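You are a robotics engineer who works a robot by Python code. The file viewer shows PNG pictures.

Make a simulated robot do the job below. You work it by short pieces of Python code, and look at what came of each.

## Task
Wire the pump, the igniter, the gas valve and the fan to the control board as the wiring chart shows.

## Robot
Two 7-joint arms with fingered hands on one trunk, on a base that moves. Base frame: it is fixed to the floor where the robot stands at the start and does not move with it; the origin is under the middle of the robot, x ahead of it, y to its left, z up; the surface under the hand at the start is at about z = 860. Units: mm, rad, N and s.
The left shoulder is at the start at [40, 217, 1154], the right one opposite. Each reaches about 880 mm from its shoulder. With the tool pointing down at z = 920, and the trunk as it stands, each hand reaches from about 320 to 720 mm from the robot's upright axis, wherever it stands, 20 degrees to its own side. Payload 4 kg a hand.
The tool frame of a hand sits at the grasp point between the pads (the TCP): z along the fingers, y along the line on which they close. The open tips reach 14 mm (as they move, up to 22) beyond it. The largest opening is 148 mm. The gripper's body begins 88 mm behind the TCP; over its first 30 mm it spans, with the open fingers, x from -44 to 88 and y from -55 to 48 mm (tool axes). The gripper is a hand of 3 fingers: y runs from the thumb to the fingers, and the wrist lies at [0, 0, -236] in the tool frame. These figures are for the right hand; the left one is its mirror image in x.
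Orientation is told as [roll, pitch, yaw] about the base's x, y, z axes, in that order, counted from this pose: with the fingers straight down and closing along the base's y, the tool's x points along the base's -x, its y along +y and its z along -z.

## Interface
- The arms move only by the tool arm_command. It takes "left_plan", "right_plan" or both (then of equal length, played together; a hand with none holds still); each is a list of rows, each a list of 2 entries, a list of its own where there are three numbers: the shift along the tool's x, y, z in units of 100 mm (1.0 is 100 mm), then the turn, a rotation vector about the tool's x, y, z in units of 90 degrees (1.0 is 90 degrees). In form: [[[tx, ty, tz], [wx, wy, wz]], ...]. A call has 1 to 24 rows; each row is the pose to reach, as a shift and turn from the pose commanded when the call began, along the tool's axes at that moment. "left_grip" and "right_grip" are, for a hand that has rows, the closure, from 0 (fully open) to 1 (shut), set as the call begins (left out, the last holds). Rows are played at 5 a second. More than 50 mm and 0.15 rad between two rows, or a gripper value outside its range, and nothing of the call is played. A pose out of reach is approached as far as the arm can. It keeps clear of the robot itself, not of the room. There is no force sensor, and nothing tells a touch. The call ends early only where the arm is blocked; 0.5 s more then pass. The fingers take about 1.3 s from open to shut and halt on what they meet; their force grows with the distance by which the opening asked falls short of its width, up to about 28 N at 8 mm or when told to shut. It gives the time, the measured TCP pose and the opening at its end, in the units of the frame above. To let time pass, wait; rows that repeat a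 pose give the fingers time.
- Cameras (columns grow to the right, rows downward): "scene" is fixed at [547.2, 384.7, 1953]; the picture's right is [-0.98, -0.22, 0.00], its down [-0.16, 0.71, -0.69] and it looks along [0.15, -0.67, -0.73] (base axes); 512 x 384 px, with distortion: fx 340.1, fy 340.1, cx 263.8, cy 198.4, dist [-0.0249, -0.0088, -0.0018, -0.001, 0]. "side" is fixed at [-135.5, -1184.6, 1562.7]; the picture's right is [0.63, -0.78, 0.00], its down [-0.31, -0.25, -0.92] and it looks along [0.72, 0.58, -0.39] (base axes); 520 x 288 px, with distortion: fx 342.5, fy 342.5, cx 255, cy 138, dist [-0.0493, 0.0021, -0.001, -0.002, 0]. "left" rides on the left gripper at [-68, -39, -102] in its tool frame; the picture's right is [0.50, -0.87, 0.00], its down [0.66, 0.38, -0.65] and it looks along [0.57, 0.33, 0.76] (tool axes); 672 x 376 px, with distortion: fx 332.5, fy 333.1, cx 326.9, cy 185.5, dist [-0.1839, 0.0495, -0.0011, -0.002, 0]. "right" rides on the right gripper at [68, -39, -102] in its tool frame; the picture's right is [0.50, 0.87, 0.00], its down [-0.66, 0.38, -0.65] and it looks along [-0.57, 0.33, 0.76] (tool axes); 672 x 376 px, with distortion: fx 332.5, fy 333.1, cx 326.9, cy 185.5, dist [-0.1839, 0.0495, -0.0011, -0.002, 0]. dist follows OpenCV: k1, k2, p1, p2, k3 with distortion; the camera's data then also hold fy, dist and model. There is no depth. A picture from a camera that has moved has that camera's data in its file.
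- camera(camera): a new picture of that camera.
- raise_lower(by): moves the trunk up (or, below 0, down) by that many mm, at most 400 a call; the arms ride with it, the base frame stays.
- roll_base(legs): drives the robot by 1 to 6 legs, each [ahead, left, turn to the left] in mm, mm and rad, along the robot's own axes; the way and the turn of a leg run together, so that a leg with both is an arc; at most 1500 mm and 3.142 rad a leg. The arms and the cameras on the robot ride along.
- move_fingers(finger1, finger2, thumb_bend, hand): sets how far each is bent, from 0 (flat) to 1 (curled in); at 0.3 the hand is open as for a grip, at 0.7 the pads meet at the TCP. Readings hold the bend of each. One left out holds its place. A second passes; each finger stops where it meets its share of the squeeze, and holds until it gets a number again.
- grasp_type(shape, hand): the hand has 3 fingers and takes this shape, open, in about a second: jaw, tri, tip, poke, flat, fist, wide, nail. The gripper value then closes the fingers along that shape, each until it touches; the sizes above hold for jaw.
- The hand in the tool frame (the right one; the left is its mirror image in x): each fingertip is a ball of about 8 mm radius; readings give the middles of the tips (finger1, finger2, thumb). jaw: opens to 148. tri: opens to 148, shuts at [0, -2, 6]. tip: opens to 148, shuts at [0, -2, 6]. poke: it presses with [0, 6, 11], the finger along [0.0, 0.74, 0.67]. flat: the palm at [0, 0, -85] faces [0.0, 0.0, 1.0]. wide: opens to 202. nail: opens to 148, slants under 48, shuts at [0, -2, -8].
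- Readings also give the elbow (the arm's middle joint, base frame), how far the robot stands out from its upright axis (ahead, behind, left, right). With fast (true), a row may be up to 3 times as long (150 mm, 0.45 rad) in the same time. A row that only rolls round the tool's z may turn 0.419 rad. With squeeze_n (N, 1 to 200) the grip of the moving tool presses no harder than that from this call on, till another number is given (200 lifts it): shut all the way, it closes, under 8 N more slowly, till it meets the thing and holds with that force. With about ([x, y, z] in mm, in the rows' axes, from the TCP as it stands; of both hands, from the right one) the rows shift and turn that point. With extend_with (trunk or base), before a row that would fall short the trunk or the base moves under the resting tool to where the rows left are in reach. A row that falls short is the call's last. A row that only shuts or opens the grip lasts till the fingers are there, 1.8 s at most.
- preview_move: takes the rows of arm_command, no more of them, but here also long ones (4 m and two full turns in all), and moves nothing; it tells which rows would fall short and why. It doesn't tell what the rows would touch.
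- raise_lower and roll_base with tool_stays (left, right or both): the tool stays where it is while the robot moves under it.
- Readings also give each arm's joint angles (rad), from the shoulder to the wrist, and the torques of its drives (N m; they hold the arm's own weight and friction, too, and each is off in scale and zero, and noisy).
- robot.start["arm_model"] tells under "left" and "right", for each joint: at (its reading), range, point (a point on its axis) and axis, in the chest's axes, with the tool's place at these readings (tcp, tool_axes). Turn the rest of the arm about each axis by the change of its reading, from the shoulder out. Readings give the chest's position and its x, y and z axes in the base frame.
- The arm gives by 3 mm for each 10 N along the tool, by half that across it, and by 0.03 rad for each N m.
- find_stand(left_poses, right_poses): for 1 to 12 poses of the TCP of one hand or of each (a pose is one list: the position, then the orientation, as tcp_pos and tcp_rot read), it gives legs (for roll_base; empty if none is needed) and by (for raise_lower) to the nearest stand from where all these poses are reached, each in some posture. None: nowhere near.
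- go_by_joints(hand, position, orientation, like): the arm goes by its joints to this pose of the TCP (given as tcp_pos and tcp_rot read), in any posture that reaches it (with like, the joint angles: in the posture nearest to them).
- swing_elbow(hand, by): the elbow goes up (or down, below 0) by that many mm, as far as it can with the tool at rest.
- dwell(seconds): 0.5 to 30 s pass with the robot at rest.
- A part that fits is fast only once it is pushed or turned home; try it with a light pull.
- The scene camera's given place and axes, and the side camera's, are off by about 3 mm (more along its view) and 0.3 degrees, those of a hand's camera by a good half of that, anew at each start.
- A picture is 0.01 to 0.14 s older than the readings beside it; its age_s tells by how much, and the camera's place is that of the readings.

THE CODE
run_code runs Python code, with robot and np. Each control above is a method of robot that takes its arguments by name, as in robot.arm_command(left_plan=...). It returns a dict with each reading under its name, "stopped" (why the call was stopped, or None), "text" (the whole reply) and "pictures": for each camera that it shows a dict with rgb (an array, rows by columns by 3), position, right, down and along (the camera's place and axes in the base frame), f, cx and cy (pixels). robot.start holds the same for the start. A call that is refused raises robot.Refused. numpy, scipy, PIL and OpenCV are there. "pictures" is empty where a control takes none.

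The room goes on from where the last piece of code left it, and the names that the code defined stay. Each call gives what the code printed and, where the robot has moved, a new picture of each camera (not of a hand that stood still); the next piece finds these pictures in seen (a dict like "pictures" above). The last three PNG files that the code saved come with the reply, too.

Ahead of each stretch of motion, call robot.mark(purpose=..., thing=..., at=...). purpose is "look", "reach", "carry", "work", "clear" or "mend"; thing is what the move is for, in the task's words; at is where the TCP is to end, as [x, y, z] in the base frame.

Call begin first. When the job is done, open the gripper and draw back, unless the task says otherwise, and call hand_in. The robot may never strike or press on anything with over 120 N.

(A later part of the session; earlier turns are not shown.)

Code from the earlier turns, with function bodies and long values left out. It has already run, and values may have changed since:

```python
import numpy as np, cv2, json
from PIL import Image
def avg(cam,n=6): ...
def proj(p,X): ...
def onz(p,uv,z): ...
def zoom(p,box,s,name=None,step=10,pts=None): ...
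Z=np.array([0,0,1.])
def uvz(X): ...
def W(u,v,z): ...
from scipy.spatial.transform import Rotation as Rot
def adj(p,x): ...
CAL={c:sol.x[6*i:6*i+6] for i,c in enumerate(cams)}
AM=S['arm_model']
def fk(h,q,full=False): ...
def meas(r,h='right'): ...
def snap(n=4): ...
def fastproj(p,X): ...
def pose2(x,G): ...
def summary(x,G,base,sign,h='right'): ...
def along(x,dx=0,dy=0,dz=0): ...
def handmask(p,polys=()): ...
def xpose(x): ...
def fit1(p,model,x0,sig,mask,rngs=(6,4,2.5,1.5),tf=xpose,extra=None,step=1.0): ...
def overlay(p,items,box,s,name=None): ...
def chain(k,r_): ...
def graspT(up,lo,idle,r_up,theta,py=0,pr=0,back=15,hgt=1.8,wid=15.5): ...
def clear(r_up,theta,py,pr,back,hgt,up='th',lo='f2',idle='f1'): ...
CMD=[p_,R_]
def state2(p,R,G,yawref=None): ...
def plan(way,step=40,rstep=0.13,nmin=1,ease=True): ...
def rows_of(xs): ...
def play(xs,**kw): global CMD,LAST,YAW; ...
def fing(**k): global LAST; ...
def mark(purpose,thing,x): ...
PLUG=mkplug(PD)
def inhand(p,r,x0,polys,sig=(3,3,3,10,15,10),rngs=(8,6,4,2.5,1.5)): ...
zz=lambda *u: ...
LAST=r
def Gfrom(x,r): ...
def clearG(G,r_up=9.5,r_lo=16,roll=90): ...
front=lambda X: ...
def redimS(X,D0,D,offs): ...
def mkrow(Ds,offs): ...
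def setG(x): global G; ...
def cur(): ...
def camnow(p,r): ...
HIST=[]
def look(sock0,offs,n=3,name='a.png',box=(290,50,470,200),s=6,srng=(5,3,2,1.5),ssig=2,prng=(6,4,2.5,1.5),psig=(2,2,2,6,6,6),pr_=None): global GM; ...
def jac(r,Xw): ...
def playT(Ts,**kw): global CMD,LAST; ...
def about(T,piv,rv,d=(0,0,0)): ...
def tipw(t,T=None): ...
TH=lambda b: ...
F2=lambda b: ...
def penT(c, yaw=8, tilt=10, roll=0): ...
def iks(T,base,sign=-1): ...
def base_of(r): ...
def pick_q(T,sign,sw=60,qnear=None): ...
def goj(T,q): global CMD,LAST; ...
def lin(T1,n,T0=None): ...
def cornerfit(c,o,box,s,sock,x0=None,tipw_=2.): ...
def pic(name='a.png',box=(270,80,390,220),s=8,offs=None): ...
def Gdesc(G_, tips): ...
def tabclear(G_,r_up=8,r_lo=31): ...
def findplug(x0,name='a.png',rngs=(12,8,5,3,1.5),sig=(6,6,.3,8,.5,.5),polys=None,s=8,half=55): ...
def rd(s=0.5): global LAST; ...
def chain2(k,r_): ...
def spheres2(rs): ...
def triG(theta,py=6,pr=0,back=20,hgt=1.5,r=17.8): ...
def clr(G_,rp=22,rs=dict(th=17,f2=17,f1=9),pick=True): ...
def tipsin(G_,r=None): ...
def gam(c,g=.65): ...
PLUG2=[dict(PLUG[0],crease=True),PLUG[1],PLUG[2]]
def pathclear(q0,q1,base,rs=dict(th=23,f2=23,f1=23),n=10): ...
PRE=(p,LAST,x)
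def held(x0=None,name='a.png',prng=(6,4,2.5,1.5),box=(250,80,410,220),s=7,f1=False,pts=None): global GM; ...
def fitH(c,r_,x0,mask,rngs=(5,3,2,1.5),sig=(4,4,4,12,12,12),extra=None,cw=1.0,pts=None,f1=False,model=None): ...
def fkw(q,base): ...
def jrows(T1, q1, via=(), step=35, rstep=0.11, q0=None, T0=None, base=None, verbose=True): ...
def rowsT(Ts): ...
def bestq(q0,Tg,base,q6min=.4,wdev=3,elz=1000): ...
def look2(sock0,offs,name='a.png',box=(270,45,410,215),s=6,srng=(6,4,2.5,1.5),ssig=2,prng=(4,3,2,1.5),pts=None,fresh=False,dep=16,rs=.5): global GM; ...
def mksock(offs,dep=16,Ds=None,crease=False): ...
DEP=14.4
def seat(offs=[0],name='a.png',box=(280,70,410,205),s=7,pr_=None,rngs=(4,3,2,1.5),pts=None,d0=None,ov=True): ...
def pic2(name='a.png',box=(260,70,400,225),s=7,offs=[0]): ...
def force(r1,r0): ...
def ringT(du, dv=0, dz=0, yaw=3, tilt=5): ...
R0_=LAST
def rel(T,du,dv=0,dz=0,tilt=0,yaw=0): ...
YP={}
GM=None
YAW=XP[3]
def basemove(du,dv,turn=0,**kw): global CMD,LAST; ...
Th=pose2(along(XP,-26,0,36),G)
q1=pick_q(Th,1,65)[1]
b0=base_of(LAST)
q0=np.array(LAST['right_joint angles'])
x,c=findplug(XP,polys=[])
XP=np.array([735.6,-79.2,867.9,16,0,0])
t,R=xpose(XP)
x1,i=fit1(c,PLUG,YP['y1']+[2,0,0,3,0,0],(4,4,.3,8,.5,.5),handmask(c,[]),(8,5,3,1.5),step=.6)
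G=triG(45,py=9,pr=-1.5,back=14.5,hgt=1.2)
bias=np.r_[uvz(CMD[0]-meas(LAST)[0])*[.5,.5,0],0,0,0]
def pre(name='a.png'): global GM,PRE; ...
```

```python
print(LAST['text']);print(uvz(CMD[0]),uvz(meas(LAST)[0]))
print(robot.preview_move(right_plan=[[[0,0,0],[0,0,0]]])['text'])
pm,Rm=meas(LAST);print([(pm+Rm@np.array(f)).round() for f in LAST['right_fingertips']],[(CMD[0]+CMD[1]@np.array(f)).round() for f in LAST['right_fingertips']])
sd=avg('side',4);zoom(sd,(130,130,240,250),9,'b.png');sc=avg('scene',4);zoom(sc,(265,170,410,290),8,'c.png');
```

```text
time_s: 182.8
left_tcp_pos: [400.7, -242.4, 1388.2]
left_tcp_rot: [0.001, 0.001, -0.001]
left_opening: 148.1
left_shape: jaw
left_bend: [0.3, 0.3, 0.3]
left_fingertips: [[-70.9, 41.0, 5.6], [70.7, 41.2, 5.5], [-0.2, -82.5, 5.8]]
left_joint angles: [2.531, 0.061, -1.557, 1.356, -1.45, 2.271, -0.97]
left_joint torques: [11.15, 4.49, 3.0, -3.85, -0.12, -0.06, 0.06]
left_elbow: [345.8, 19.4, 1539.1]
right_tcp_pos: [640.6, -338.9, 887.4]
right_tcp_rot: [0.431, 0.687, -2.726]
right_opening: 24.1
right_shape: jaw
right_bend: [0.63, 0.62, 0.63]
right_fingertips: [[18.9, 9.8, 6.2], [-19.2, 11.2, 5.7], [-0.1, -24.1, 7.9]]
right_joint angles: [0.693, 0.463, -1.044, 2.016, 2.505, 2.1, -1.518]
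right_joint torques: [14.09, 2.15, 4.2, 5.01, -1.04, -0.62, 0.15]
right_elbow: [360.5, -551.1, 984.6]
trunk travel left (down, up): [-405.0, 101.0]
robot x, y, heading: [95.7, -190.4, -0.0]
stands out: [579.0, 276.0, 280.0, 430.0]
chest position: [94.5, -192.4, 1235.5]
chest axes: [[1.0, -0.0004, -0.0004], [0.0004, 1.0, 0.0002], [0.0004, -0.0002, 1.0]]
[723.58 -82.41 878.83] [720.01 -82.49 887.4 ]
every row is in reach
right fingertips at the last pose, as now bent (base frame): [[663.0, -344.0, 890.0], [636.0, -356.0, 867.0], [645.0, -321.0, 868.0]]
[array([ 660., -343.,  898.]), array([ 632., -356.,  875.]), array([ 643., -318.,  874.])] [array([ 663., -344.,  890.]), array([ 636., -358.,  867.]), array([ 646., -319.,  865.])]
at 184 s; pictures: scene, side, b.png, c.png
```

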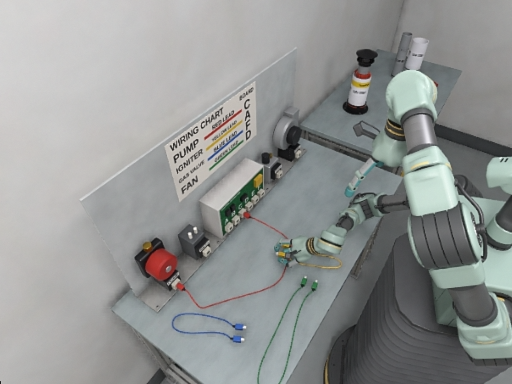

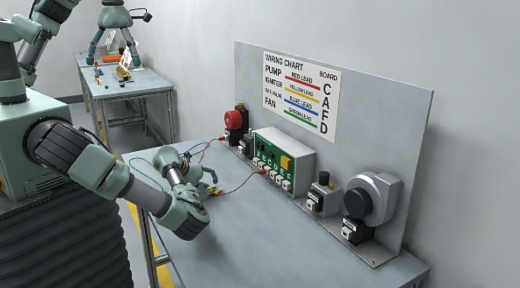

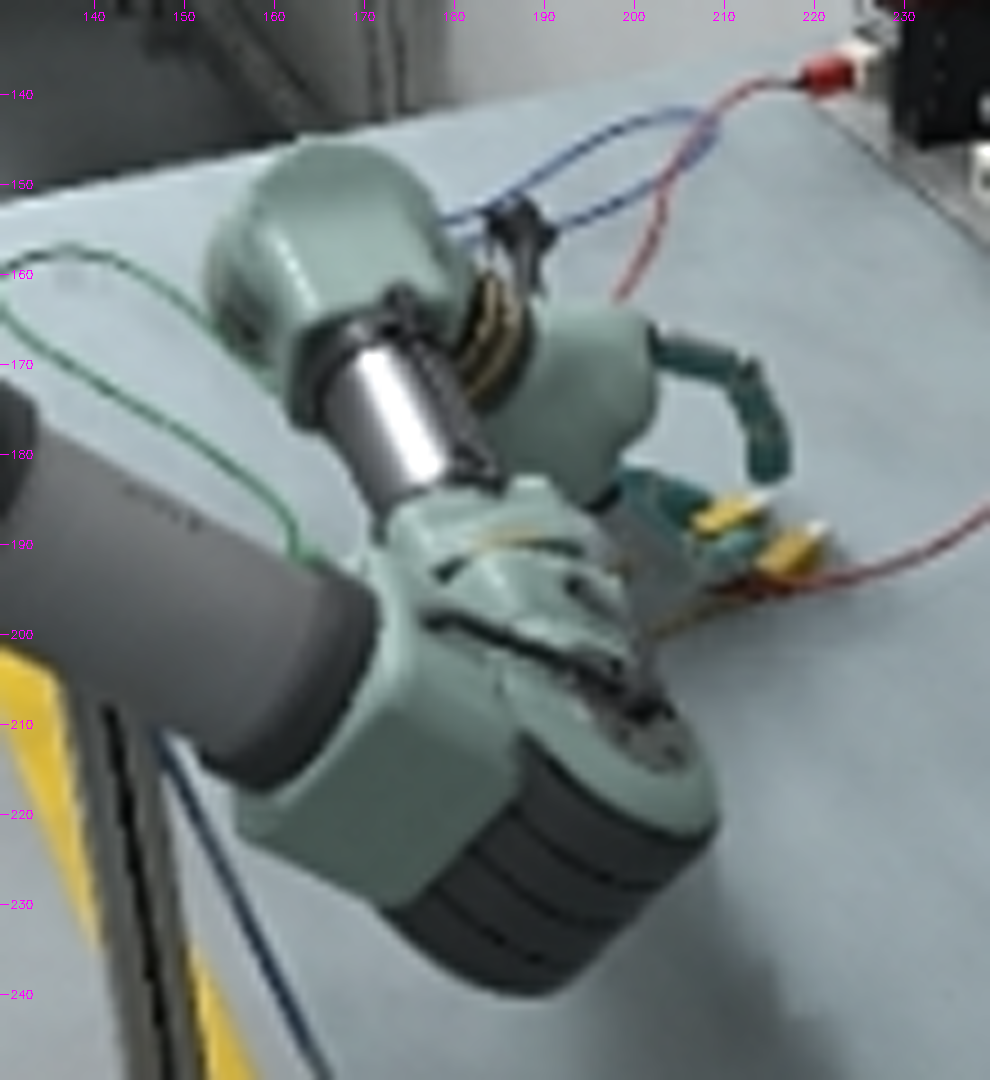

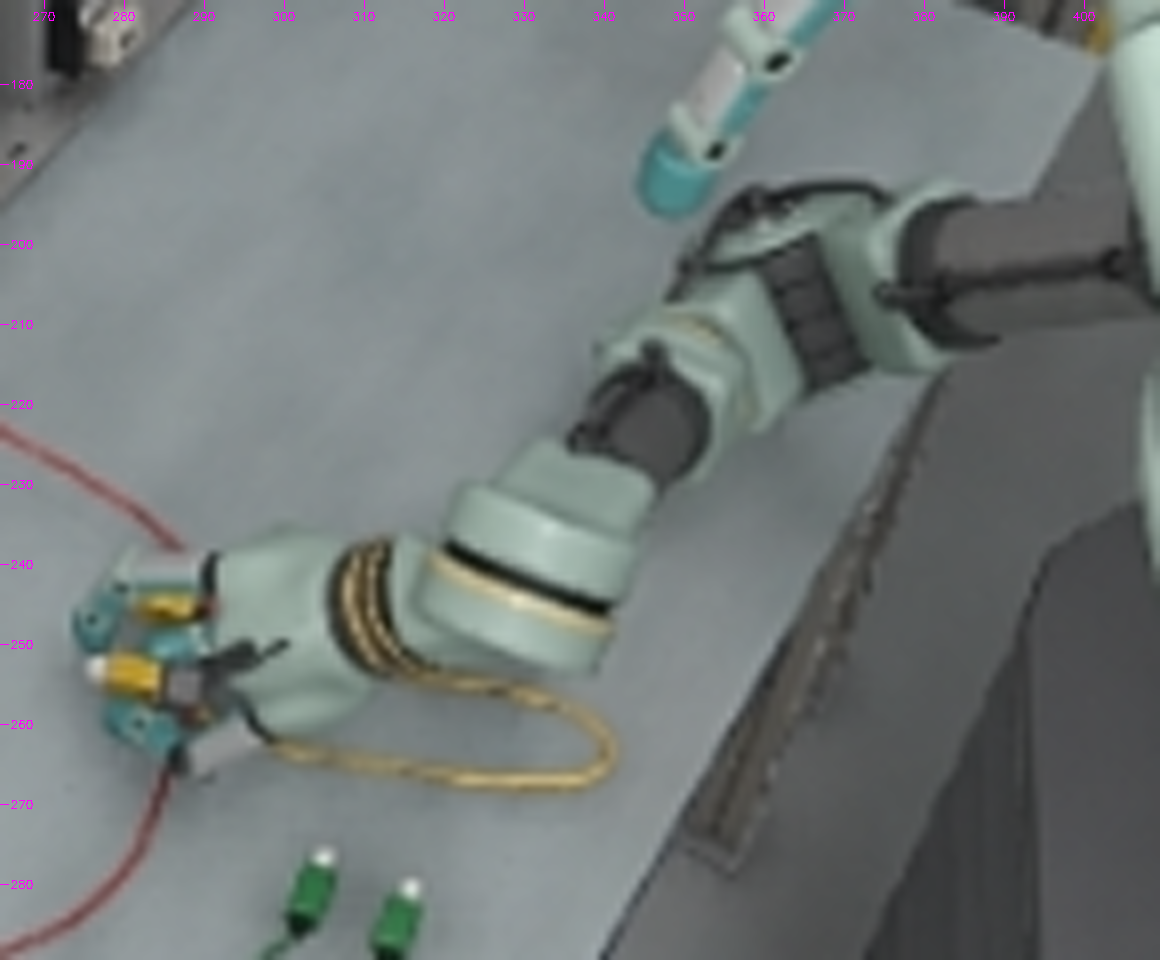

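```python
def regress(q):
    x,R,pp,aa=fk('right',q,True);m=AM['right'];Rs=[];R_=np.eye(3)
    for i in range(7):
        a=np.array(m['axis'][i]);a=a/np.linalg.norm(a);R_=R_@Rot.from_rotvec(a*(q[i]-m['at'][i])).as_matrix();Rs.append(R_)
    A=np.zeros((7,21))
    for i in range(7):
        for k in range(3):
            for j in range(i+1): A[j,3*i+k]=aa[j]@np.cross(Rs[i][:,k],Z)
    return np.c_[A,np.eye(7)]
free=[h[1] for h in HIST if h[1]['time_s'] in (49.4,52.7,53.3,54.3,68.6,73.0,84.6,112.5,117.7,119.3,139.8,146.6,148.2,149.5,155.5,108.3,135.7,137.2)]+[R0_]
free=list({r_['time_s']:r_ for r_ in free}.values());print(len(free))
wt=1/np.array([1,1,.5,.5,.15,.15,.1])
A=np.vstack([regress(r_['right_joint angles'])*wt[:,None] for r_ in free]);b=np.concatenate([np.array(r_['right_joint torques'])*wt for r_ in free])
reg=np.diag([.02]*21+list(wt*2));GRAV=np.linalg.lstsq(np.vstack([A,reg]),np.r_[b,np.zeros(28)],rcond=None)[0]
print('resid',((A@GRAV-b).reshape(-1,7)/wt).std(0))
def fext(r_,P_=None):
    d=np.array(r_['right_joint torques'])-regress(r_['right_joint angles'])@GRAV;J=jac(r_,meas(r_)[0] if P_ is None else P_)
    return np.linalg.lstsq(J*wt[:,None],d*wt,rcond=None)[0].round(1),d.round(2)
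print(fext(LAST))
c=camnow(PRE[0],PRE[1]);t,R=xpose(XP)
for uv,z_ in(((60,55),863),((100,92),863),((150,128),863),((220,185),863),((265,220),863),((300,243),868)): print(uv,(R.T@(onz(c,uv,z_)-t)).round(1))
pm,Rm=meas(LAST)
for k,r_ in(('th',24),('f2',22)): print(k,((pm+chain2(k,r_)@Rm.T-t)@R).round(1)[1:])
```

```text
19
resid [0.78 0.7  0.29 0.52 0.15 0.11 0.03]
(array([ 2.1, -0.3, -2. ]), array([-0.74,  1.51, -0.52, -0.77, -0.1 ,  0.02,  0.08]))
(60, 55) [-40.4  92.   -4.9]
(100, 92) [-42.2  76.1  -4.9]
(150, 128) [-41.8  56.1  -4.9]
(220, 185) [-43.6  22.   -4.9]
(265, 220) [-44.9  -4.3  -4.9]
(300, 243) [-44.9 -23.7   0.1]
th [[-54.3  53.1  29.5]
 [-29.7  39.5  11.4]
 [-16.7  22.8   7.5]]
f2 [[-67.4 -36.   26.4]
 [-39.5 -29.2   9.1]
 [-22.2 -16.7   6.8]]
at 184 s; pictures: none, as the robot has not moved
```

```python
xc=along(cur(),2,-3,-4);play([xc]);print(LAST['chest position'],fext(LAST))
x=pre()
```

```text
cmd [738.2  -80.72 863.1   16.     0.    -0.  ] meas [737.01 -79.59 867.53  16.07   0.39   0.28] 
  q [0.677, 0.464, -1.035, 1.997, 2.512, 2.066, -1.508] elbow [ 534. -383.  983.] tips [[18.9, 9.8, 6.2], [-16.4, 9.8, 3.9], [0.2, -19.9, 5.3]] t 184.7
[98.1, -192.1, 1235.2] (array([  7. ,   0.1, -13.1]), array([-3.67,  3.66, -1.38, -4.34,  1.06,  0.82, -0.09]))
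bend [0.63, 0.64, 0.63] tips [[18.9, 9.8, 6.2], [-16.9, 9.8, 5.8], [-0.2, -20.1, 5.5]] gap 34.2 t 185.3
plug [735.8  -78.82 867.64  17.06  -0.73  -0.63] 118 0.32 hand [736.95 -79.72 867.83  16.07   0.39   0.28]
tips [ 7.2 -4.7 22.6] [-17.3 -17.5  -0.1] [-11.9  16.3   1.4]
at 185 s; pictures: scene, side, a.png
```

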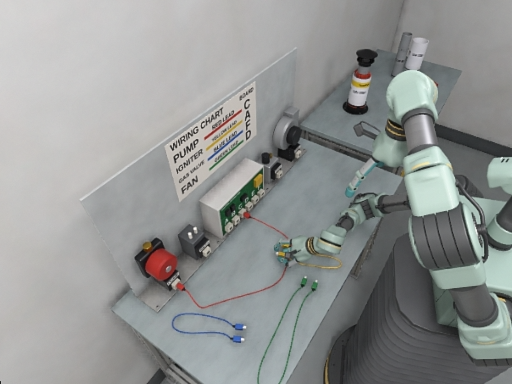

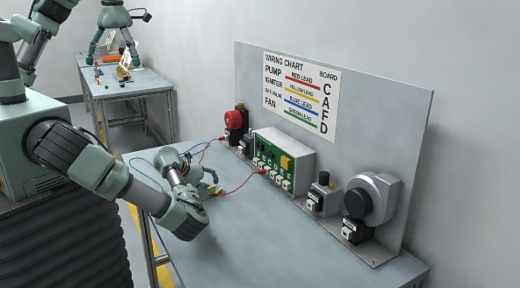

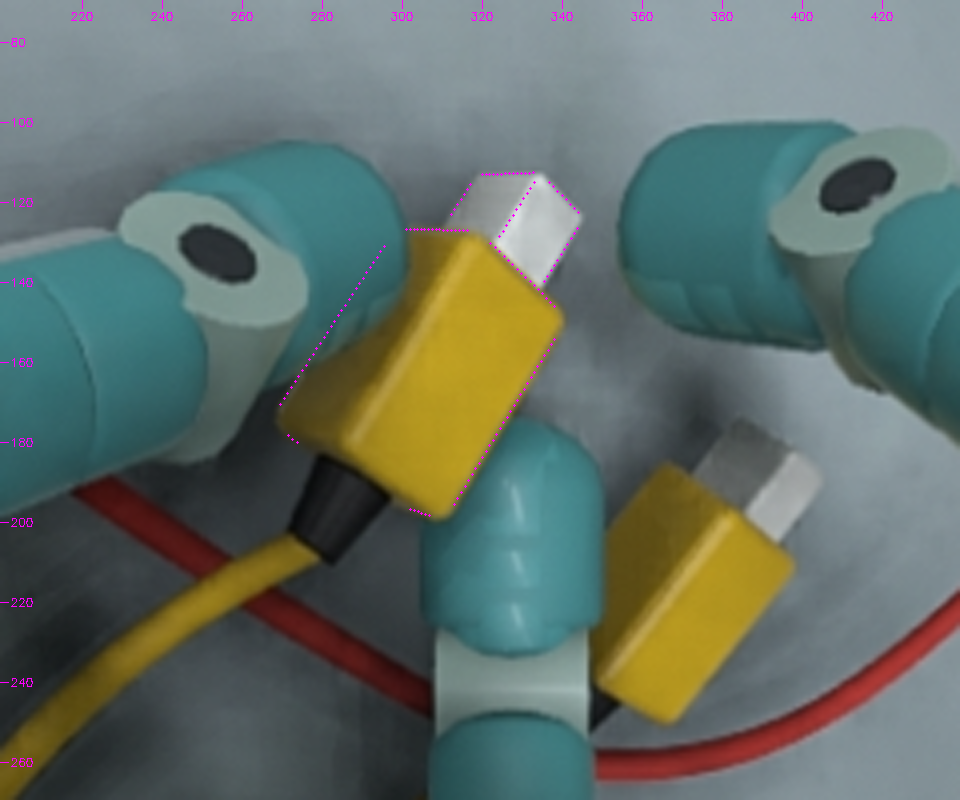

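```python
xc=along(cur(),-2.3,0.8,2.6);play([xc])
play([xc,xc],right_grip=0.97,squeeze_n=14);print(fext(LAST))
x,c=held(PRE[2],f1=True)
```

```text
cmd [735.77 -80.59 865.7   16.    -0.    -0.  ] meas [737.55 -80.17 869.43  16.02   0.25   0.29] 
  q [0.679, 0.464, -1.038, 2.0, 2.505, 2.075, -1.51] elbow [ 531. -379.  984.] tips [[18.9, 9.8, 6.2], [-18.2, 11.1, 5.7], [-0.2, -20.1, 5.5]] t 186.1
cmd [735.77 -80.59 865.7   16.    -0.    -0.  ] meas [736.01 -81.01 868.09  16.02   0.14   0.09] 
  q [0.679, 0.464, -1.044, 2.0, 2.505, 2.079, -1.51] elbow [ 533. -381.  982.] tips [[7.3, 4.7, 3.1], [-11.7, 9.1, 4.5], [0.8, -14.5, 4.6]] t 187.3
(array([ 0.2, -1.2, -3.4]), array([-0.32,  1.64, -1.06, -1.13,  0.51,  0.56, -0.01]))
plug [735.34 -82.73 870.9   12.97   0.96  -6.05] 47 0.17 [0.23 0.19 0.53 0.43 1.51 0.95] 
 handz [ 0.78 -0.06 -0.63] tips [-4.6 -0.9 12.4] [-13.7 -13.1   0.2] [-11.5  13.5  -0.1]
at 187 s; pictures: scene, right, side, a.png
```

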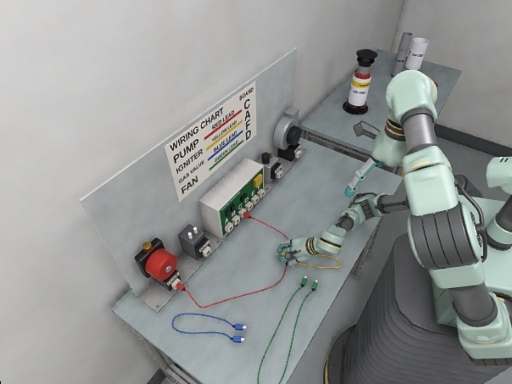

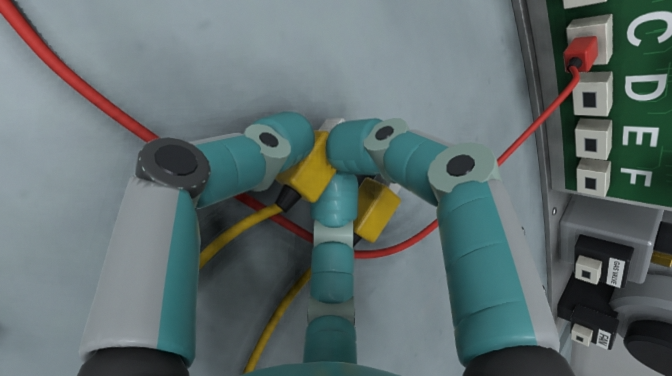

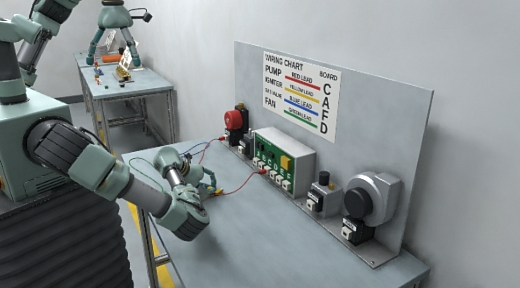

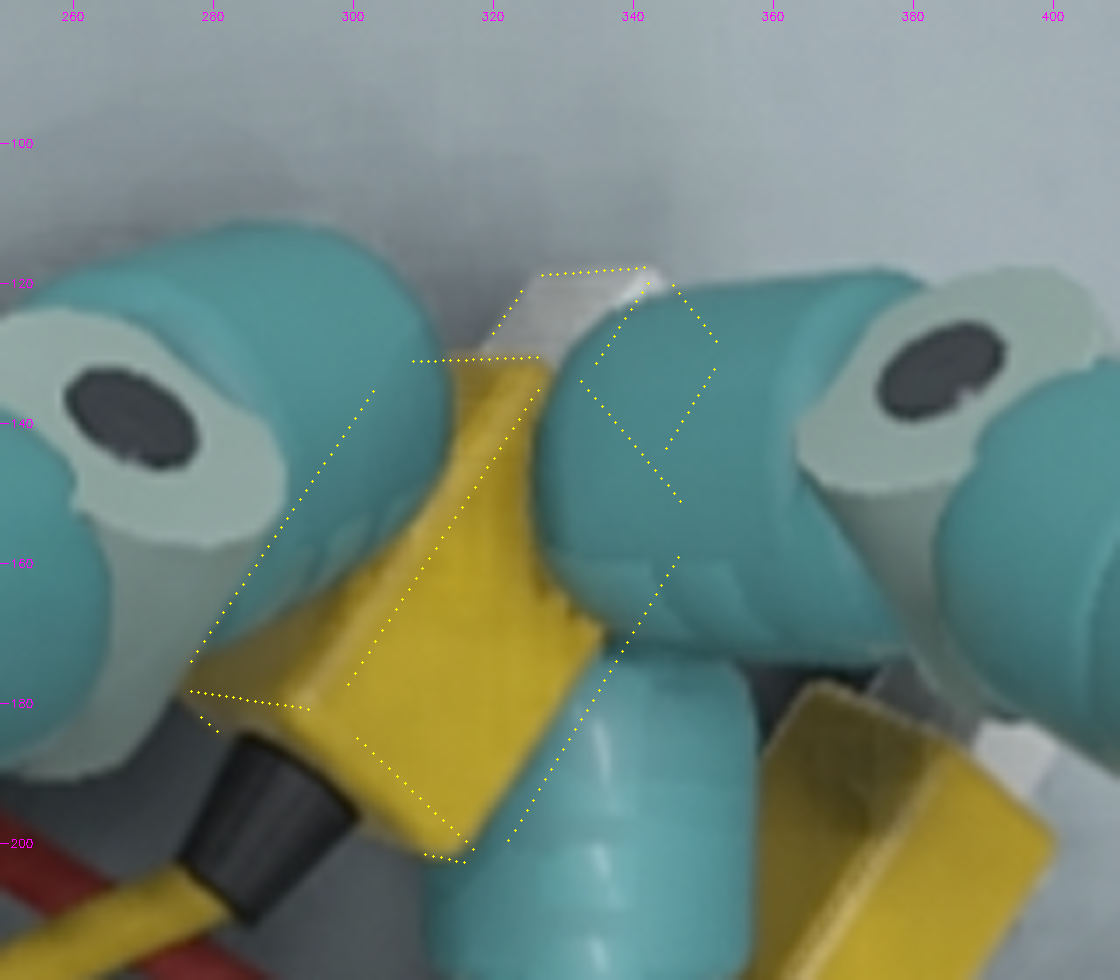

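```python
mark('carry','yellow lead, igniter end',[938,85,915,0,90,0])
x0_=cur();play(plan([x0_+[3,1,14,0,0,0],x0_+[14,8,36,-6,6,4]],step=22))
fing(finger1=0.71)
p,_=snap(3);c=camnow(p,LAST);zoom(gam(c,.8),(250,90,400,230),7,'a.png');
```

```text
cmd [749.77 -72.59 901.7   10.     6.     4.  ] meas [749.53 -73.46 902.27   9.9    6.09   3.88] 
  q [0.709, 0.436, -1.004, 2.021, 2.435, 2.143, -1.447] elbow [ 540. -369.  989.] tips [[7.3, 4.7, 3.1], [-9.9, 9.7, 5.0], [-0.5, -13.4, 6.4]] t 188.8
bend [0.7, 0.67, 0.66] tips [[6.8, 2.4, 6.9], [-9.7, 11.4, 6.0], [-0.5, -13.4, 6.4]] None
at 190 s; pictures: scene, right, side, a.png
```

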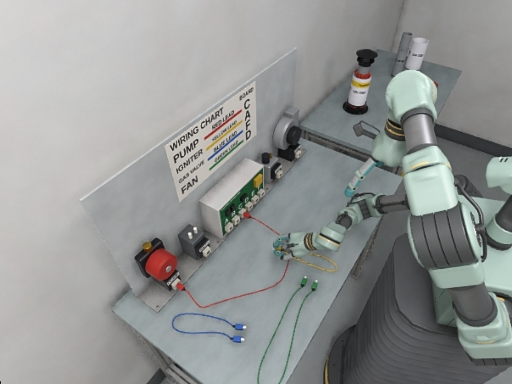

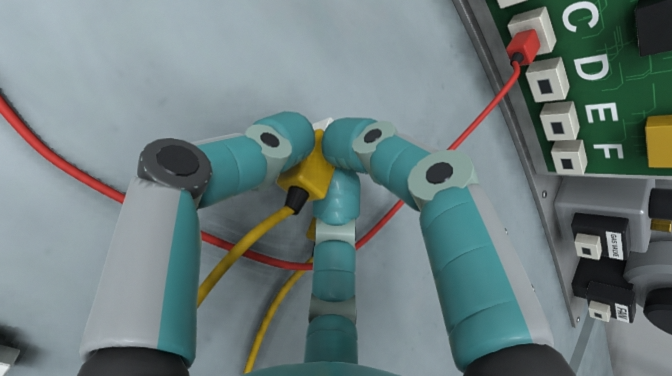

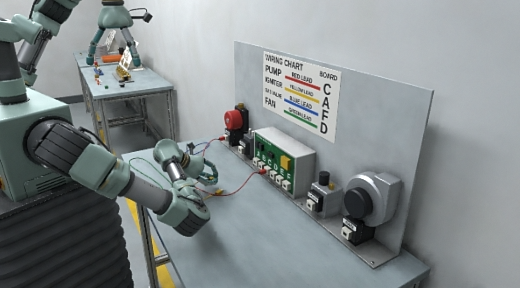

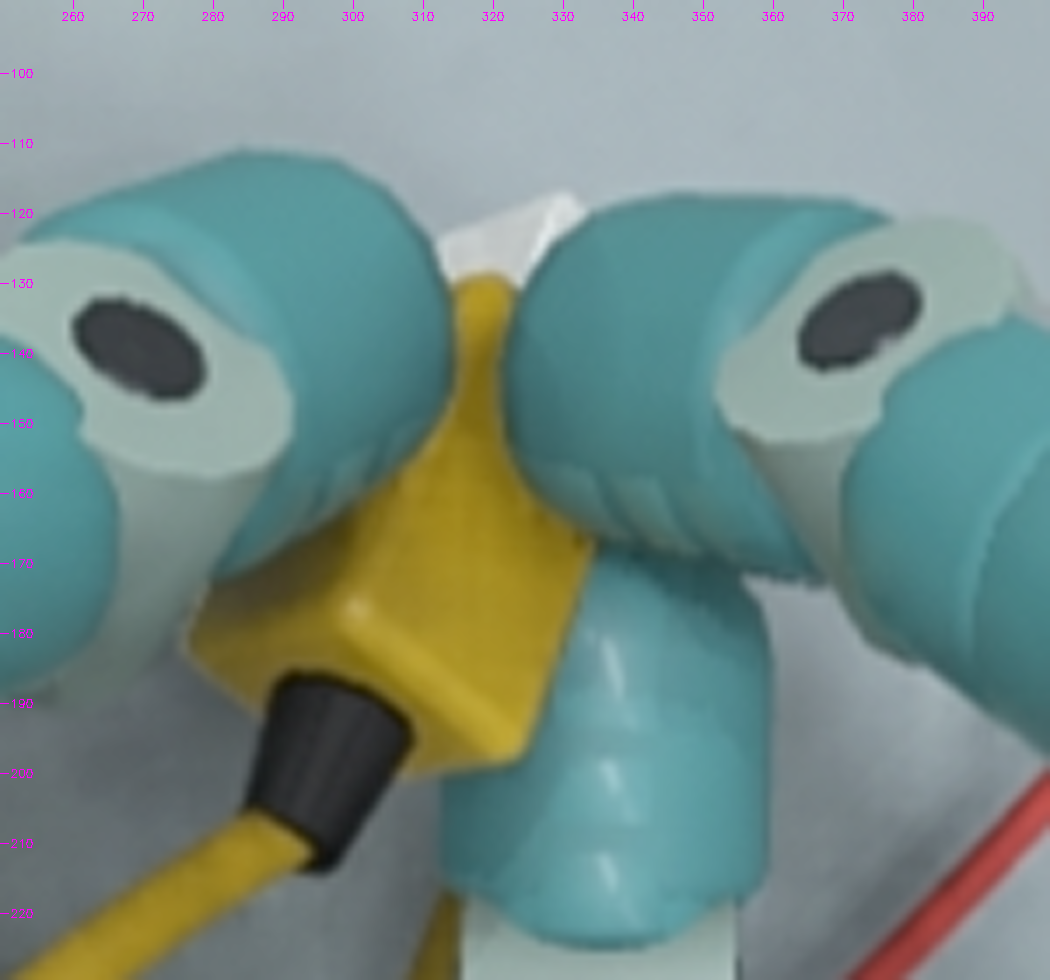

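```python
cp=camnow(PRE[0],PRE[1]);t,R=xpose(PRE[2]);Ls=np.arange(-40,-28,.1);d_=np.linalg.norm(fastproj(cp,t+np.outer(Ls,R[:,0]))-[277.7,205.3],axis=1);print('sleeve end',Ls[d_.argmin()],d_.min())
CN=dict(ttl=[10.04,3.73,5.65],tbl=[10.04,3.73,-5.65],ttr=[10.04,-3.73,5.65],ftl=[-.35,7.3,7.5],fbl=[-.35,7.3,-7.5],ftr=[-.35,-7.3,7.5],rtl=[-25,7.3,7.5],rbl=[-25,7.3,-7.5],rtr=[-25,-7.3,7.5],se=[Ls[d_.argmin()],0,0])
def PT(**k): return [(CN[a],u) for a,u in k.items()]
xg=state2(*meas(LAST),GM,YAW)
pts=PT(ttl=(330.5,117),ftl=(319.5,129),rtl=(300.5,176.5),rbl=(276.5,182),rtr=(323.5,198),se=(290.5,209))
x,_=fitH(c,LAST,xg,None,(),sig=(5,5,5,20,20,20),pts=pts,f1=True);print(x)
x,i=fitH(c,LAST,x,handmask(p,[]),(2,1.5),pts=pts,f1=True);print(x,i);GM=Gfrom(x,LAST);print('handz',GM[1][:,2],'tips',*tipsin(GM))
overlay(gam(c,.8),[(PLUG2,xpose(x),(255,0,255))],(250,90,400,230),7,'a.png')
G=GM;SI=np.array([938.7,84.7,914.6]);clr(G,rs=dict(th=13.4,f2=15,f1=7),pick=False)
print(summary(np.r_[SI,0,90,0],G,b0,1))
Tp=pose2(np.r_[SI+[-42,0,10],0,90,0],G);qb=pick_q(Tp,1,65)[1]
Ts=jrows(Tp,qb,via=[[805,-8,935]]);print(robot.preview_move(right_plan=rowsT(Ts))['text'])
```

```text
sleeve end -33.69999999999991 0.6263062632172075
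[748.99 -75.69 897.76  10.29   3.76 -15.53]
[749.2  -75.62 897.73  10.92   3.41 -14.95] {'n': 29, 'rms': 0.14, 'sd': array([0.22, 0.16, 0.52, 0.3 , 0.96, 0.79])}
handz [ 0.89 -0.06 -0.44] tips [-6.7  1.  15. ] [-13.7 -13.2   4.8] [-12.   13.2   3.7]
{'TAB': '12.2 wrist', 'WR': 12, 'OWNH': '-0.3 f12', 'HOUS': '-0.1 f12', 'BRD': '17.7 f12', 'P88': '8.6 f10'}
15:1.8,0.3,1.1 z972 | 30:1.9,0.4,1.2 z981 | 45:1.9,0.6,1.3 z995 | 60:2.0,0.7,1.4 z1014 | 75:2.1,0.8,1.5 z1036 | 90:2.2,0.9,1.6 z1059 | 105:2.3,1.0,1.7 z1083 | 120:2.4,1.1,1.8 z1105 q4=0.86
  plug [749. -75. 897.  10.   3. -16.] q [ 0.71  0.43 -1.01  2.    2.44  2.14 -1.45] elbow z 987 low 32 f21 umax 763
  plug [769. -56. 908.   6.  14.  -8.] q [ 0.71  0.42 -1.04  1.95  2.4   1.99 -1.12] elbow z 986 low 34 f21 umax 777
  plug [788. -36. 917.   2.  26.  -3.] q [ 0.72  0.4  -1.08  1.88  2.36  1.83 -0.8 ] elbow z 985 low 36 f21 umax 792
  plug [807. -16. 924.  -1.  38.   1.] q [ 0.73  0.38 -1.11  1.8   2.32  1.67 -0.47] elbow z 985 low 35 f20 umax 809
  plug [826.   3. 928.  -3.  50.   4.] q [ 0.74  0.36 -1.14  1.69  2.28  1.51 -0.14] elbow z 986 low 31 f20 umax 827
  plug [844.  23. 929.  -4.  61.   4.] q [ 0.76  0.33 -1.17  1.57  2.24  1.36  0.18] elbow z 988 low 28 f20 umax 845
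  plug [862.  44. 930.  -4.  72.   4.] q [ 0.78  0.3  -1.19  1.44  2.21  1.2   0.51] elbow z 992 low 26 f20 umax 863
  plug [879.  64. 929.  -2.  81.   3.] q [ 0.82  0.27 -1.22  1.29  2.17  1.04  0.83] elbow z 998 low 24 f20 umax 881
  plug [897.  85. 925.   0.  90.   0.] q [ 0.85  0.22 -1.24  1.13  2.13  0.89  1.16] elbow z 1006 low 22 wrist umax 899
18 rows
every row is in reach
right fingertips at the last pose, as now bent (base frame): [[854.0, -258.0, 925.0], [852.0, -247.0, 912.0], [853.0, -247.0, 939.0]]
at 190 s; pictures: scene, side, a.png
```

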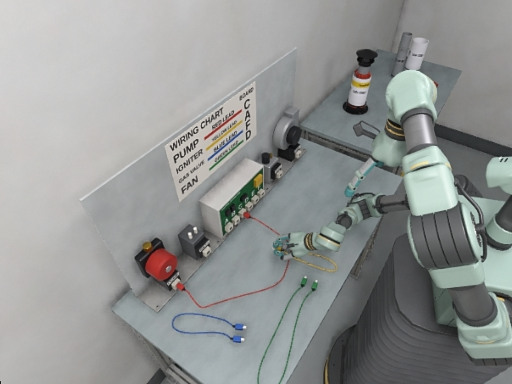

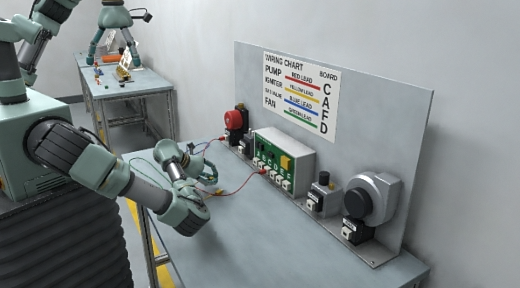

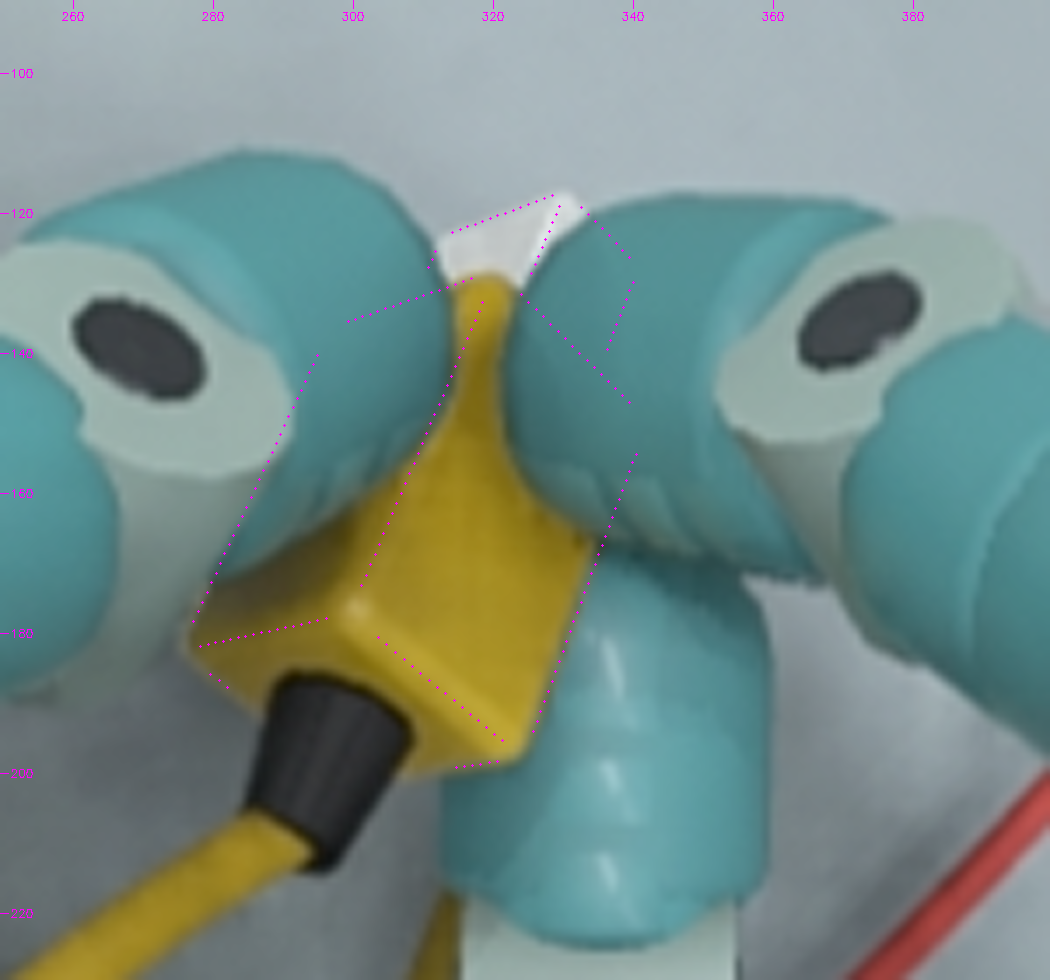

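```python
playT(Ts);YAW=0;print(LAST['right_joint angles'],uvz(np.array(LAST['right_elbow'])))
SKC=SI.copy()
x,xs,c=look2(SKC,[0],fresh=True,ssig=1,rs=.25,dep=DEP,box=(265,40,405,220),prng=(3,2,1.5))
```

```text
cmd-meas [-1.27 -0.95  1.07] tips [[6.8, 2.4, 6.9], [-9.7, 11.4, 6.0], [-0.4, -14.0, 4.8]] tau [19.11, -3.01, 1.55, 9.19, -0.39, -0.27, -0.04] t 195.1
[0.581, -0.009, -0.508, 1.15, 2.103, 0.475, 0.693] [ 476.38 -235.46  941.7 ]
bend [0.7, 0.67, 0.66] tips [[6.8, 2.4, 6.9], [-9.7, 11.4, 6.0], [-0.4, -14.0, 4.8]] gap 27.1 t 195.6
plug [898.02  85.78 923.72   0.41  86.44  -0.46] 30 0.23 [0.47 0.62 0.35 2.27 2.23 0.5 ] 
 handz [ 0.9  -0.03 -0.44] tips [-6.7  0.  15. ] [-13.6 -13.6   4. ] [-13.5  13.5   5.1] 
sock [939.08  85.92 913.73  -0.2    0.04   0.37] 158 0.26 [0.21 0.16 0.13 0.21 0.19 0.22] 
 tip-sock [-31.02  -0.07   9.91] face-sock [-41.06  -0.14   9.99]
at 196 s; pictures: scene, right, side, a.png
```

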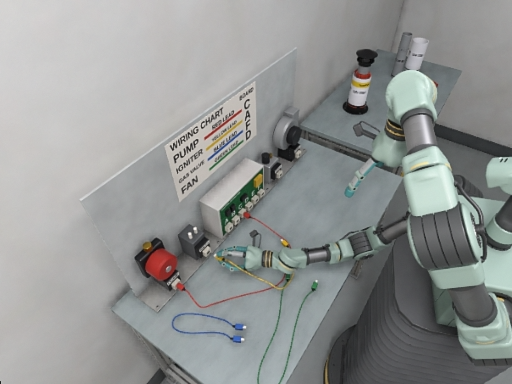

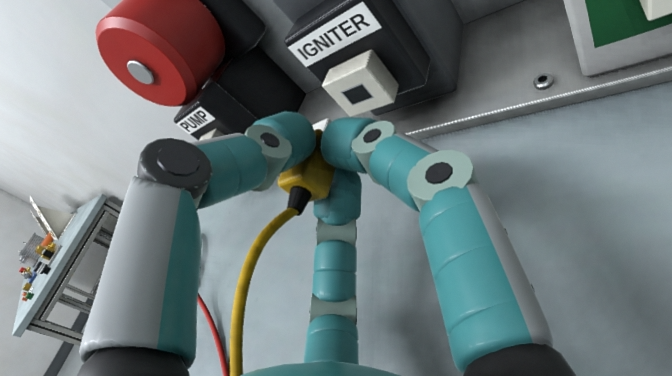

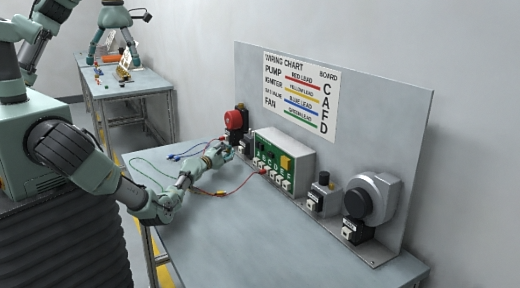

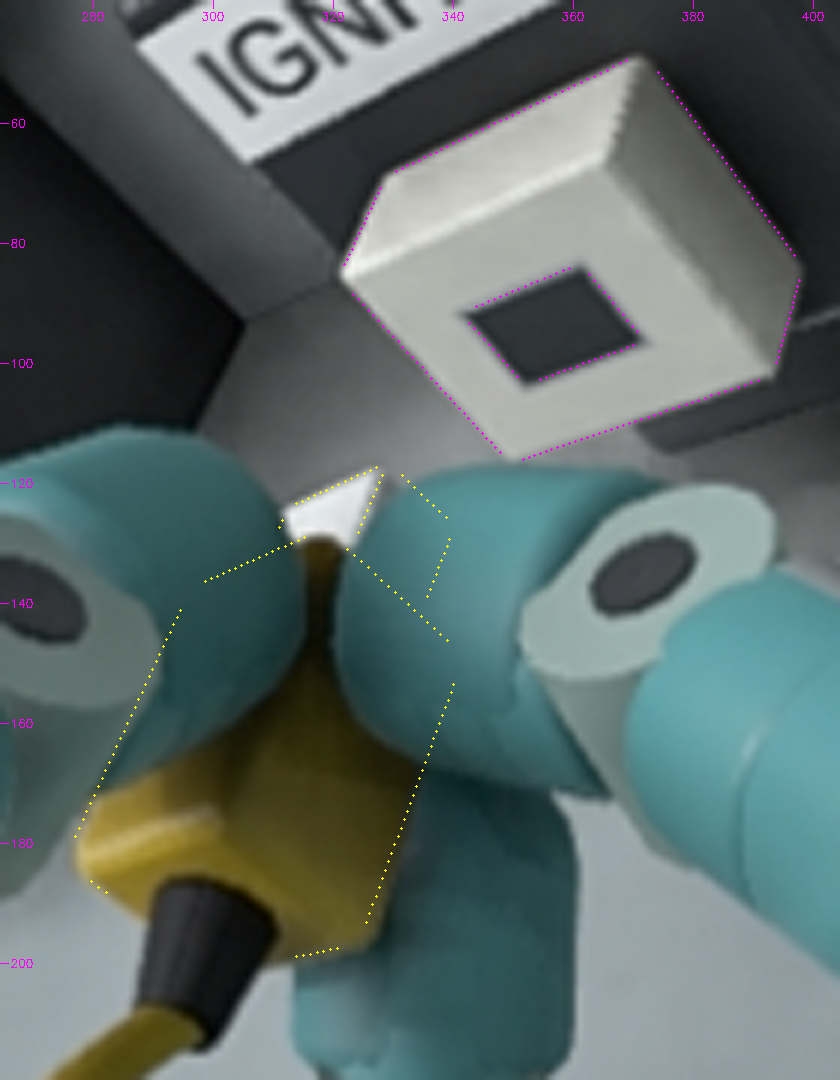

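```python
p,r_=HIST[-1][:2];c=camnow(p,r_)
pts=PT(ttl=(328.3,117.3),tbl=(311.3,124.5),ftl=(318.5,129.5),rtl=(299.5,175.5),rbl=(277.3,182.5),rtr=(326,196.5),se=(293,211))
x,i=fitH(c,r_,x,handmask(p,[]),(2,1.5),pts=pts,f1=True,model=PLUG2);print(x,i);GM=Gfrom(x,r_);print('handz',GM[1][:,2],'tips',*tipsin(GM))
overlay(gam(c,.7),[(PLUG2,xpose(x),(255,0,255))],(265,105,350,220),8,'a.png');print(fext(LAST))
sd=avg('side',4);zoom(sd,(120,130,250,240),8,'b.png',pts=proj(adj(sd,CAL['side']),np.array([W(476,-235,860),W(476,-235,942),W(476,-300,860),W(476,-170,860)])));
for pit in(0,-2): T=pose2(np.r_[SKC+[-5,0,0],0,90,pit],GM);print('wrist',uvz(T[0]-236*T[1][:,2]),iks(T,b0,1))
```

```text
[897.6   85.67 923.86   1.02  86.49   0.37] {'n': 66, 'rms': 0.46, 'sd': array([0.31, 0.44, 0.24, 0.42, 0.74, 0.22])}
handz [ 0.9  -0.04 -0.43] tips [-6.5  0.  14.9] [-13.4 -13.5   3.7] [-12.9  13.6   4.9]
(array([-0.6, -1.3,  1.1]), array([ 1.21,  3.31, -0.61,  0.28, -0.18, -0.01, -0.  ]))
wrist [705.11 -28.1  925.51] 15:1.7,0.3,1.2 z969 | 30:1.8,0.5,1.3 z978 | 45:1.9,0.6,1.4 z992 | 60:2.0,0.7,1.4 z1011 | 75:2.1,0.8,1.5 z1033 | 90:2.2,0.9,1.6 z1057 | 105:2.3,1.0,1.7 z1080
wrist [705.63 -28.1  933.48] 15:1.9,0.3,1.0 z968 | 30:1.9,0.5,1.2 z978 | 45:2.0,0.6,1.3 z993 | 60:2.1,0.7,1.4 z1013 | 75:2.2,0.8,1.5 z1036 | 90:2.3,0.9,1.6 z1061 | 105:2.4,1.0,1.7 z1086
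at 196 s; pictures: a.png, b.png
```

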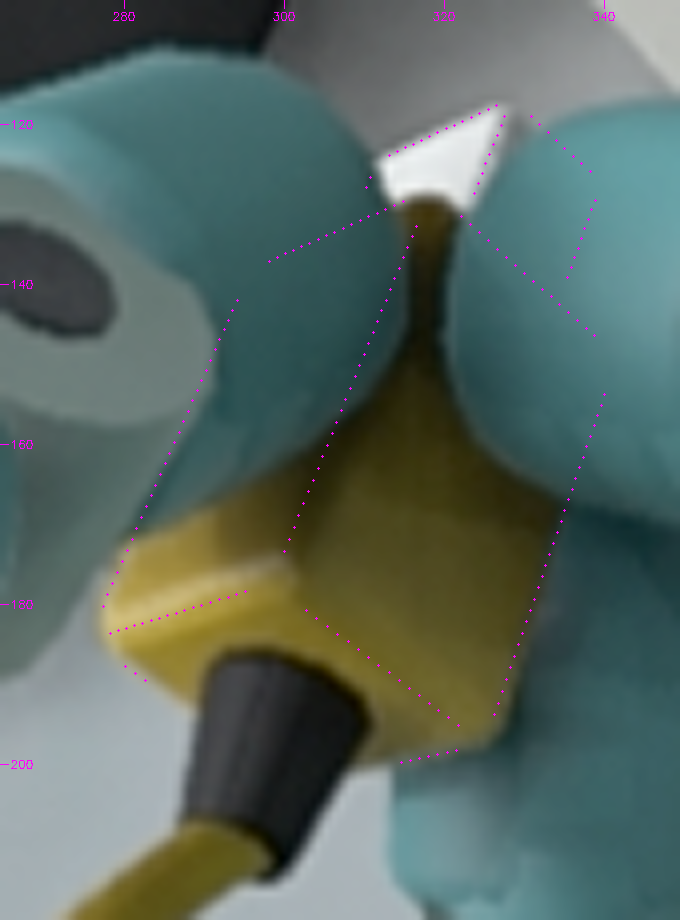

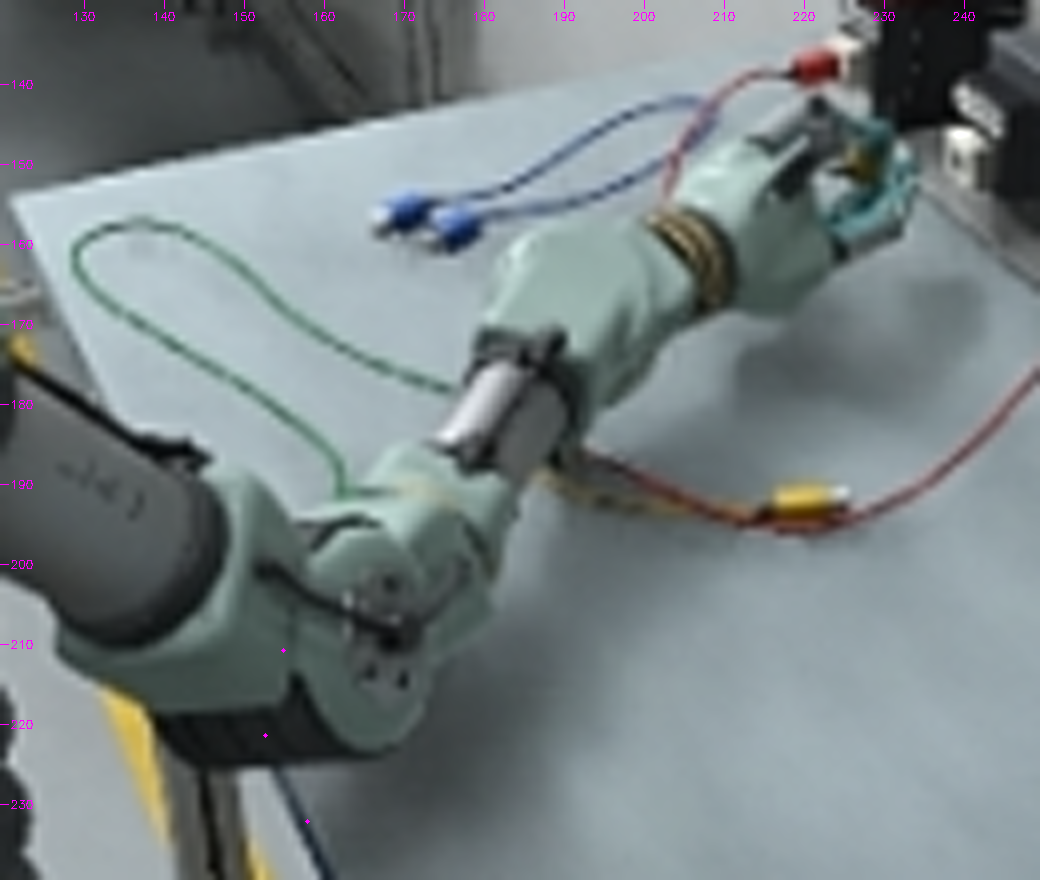

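```python
SKC=np.array([938.9,85.6,914.0]);mark('work','yellow lead, igniter end',np.r_[SKC,0,90,0])
setG(x);xt=np.r_[SKC+[-14,0,0.3],0,89.3,-1.5]
play(plan([xt+[-8,0,1.2,0,0,0],xt],step=11))
x,xs,c=look2(SKC,[0],fresh=True,ssig=.8,rs=.25,dep=DEP,box=(270,65,400,215),s=7,prng=(2.5,2,1.5))
```

```text
cmd [924.9  85.6 914.3   0.   89.3  -1.5] meas [923.37  84.56 913.81   0.03  89.29  -1.56] 
  q [0.632, -0.058, -0.41, 0.99, 1.976, 0.361, 0.878] elbow [ 485. -217.  958.] tips [[6.8, 2.4, 6.9], [-9.7, 11.4, 6.0], [-0.4, -14.0, 4.8]] t 196.6
bend [0.7, 0.67, 0.66] tips [[6.8, 2.4, 6.9], [-9.7, 11.4, 6.0], [-0.4, -14.0, 4.8]] gap 27.1 t 197.1
plug [922.72  84.63 914.53  -0.95  88.82  -2.6 ] 28 0.17 [0.51 0.99 0.37 3.24 2.4  0.5 ] 
 handz [ 0.89 -0.02 -0.45] tips [-6.9 -0.1 16. ] [-13.8 -13.6   4.9] [-13.8  13.4   6.3] 
sock [937.33  84.77 914.61  -0.     0.06   0.26] 85 0.27 [0.31 0.26 0.16 0.23 0.19 0.22] 
 tip-sock [-4.59 -0.31 -0.54] face-sock [-14.62  -0.15  -0.09]
at 197 s; pictures: scene, right, side, a.png
```

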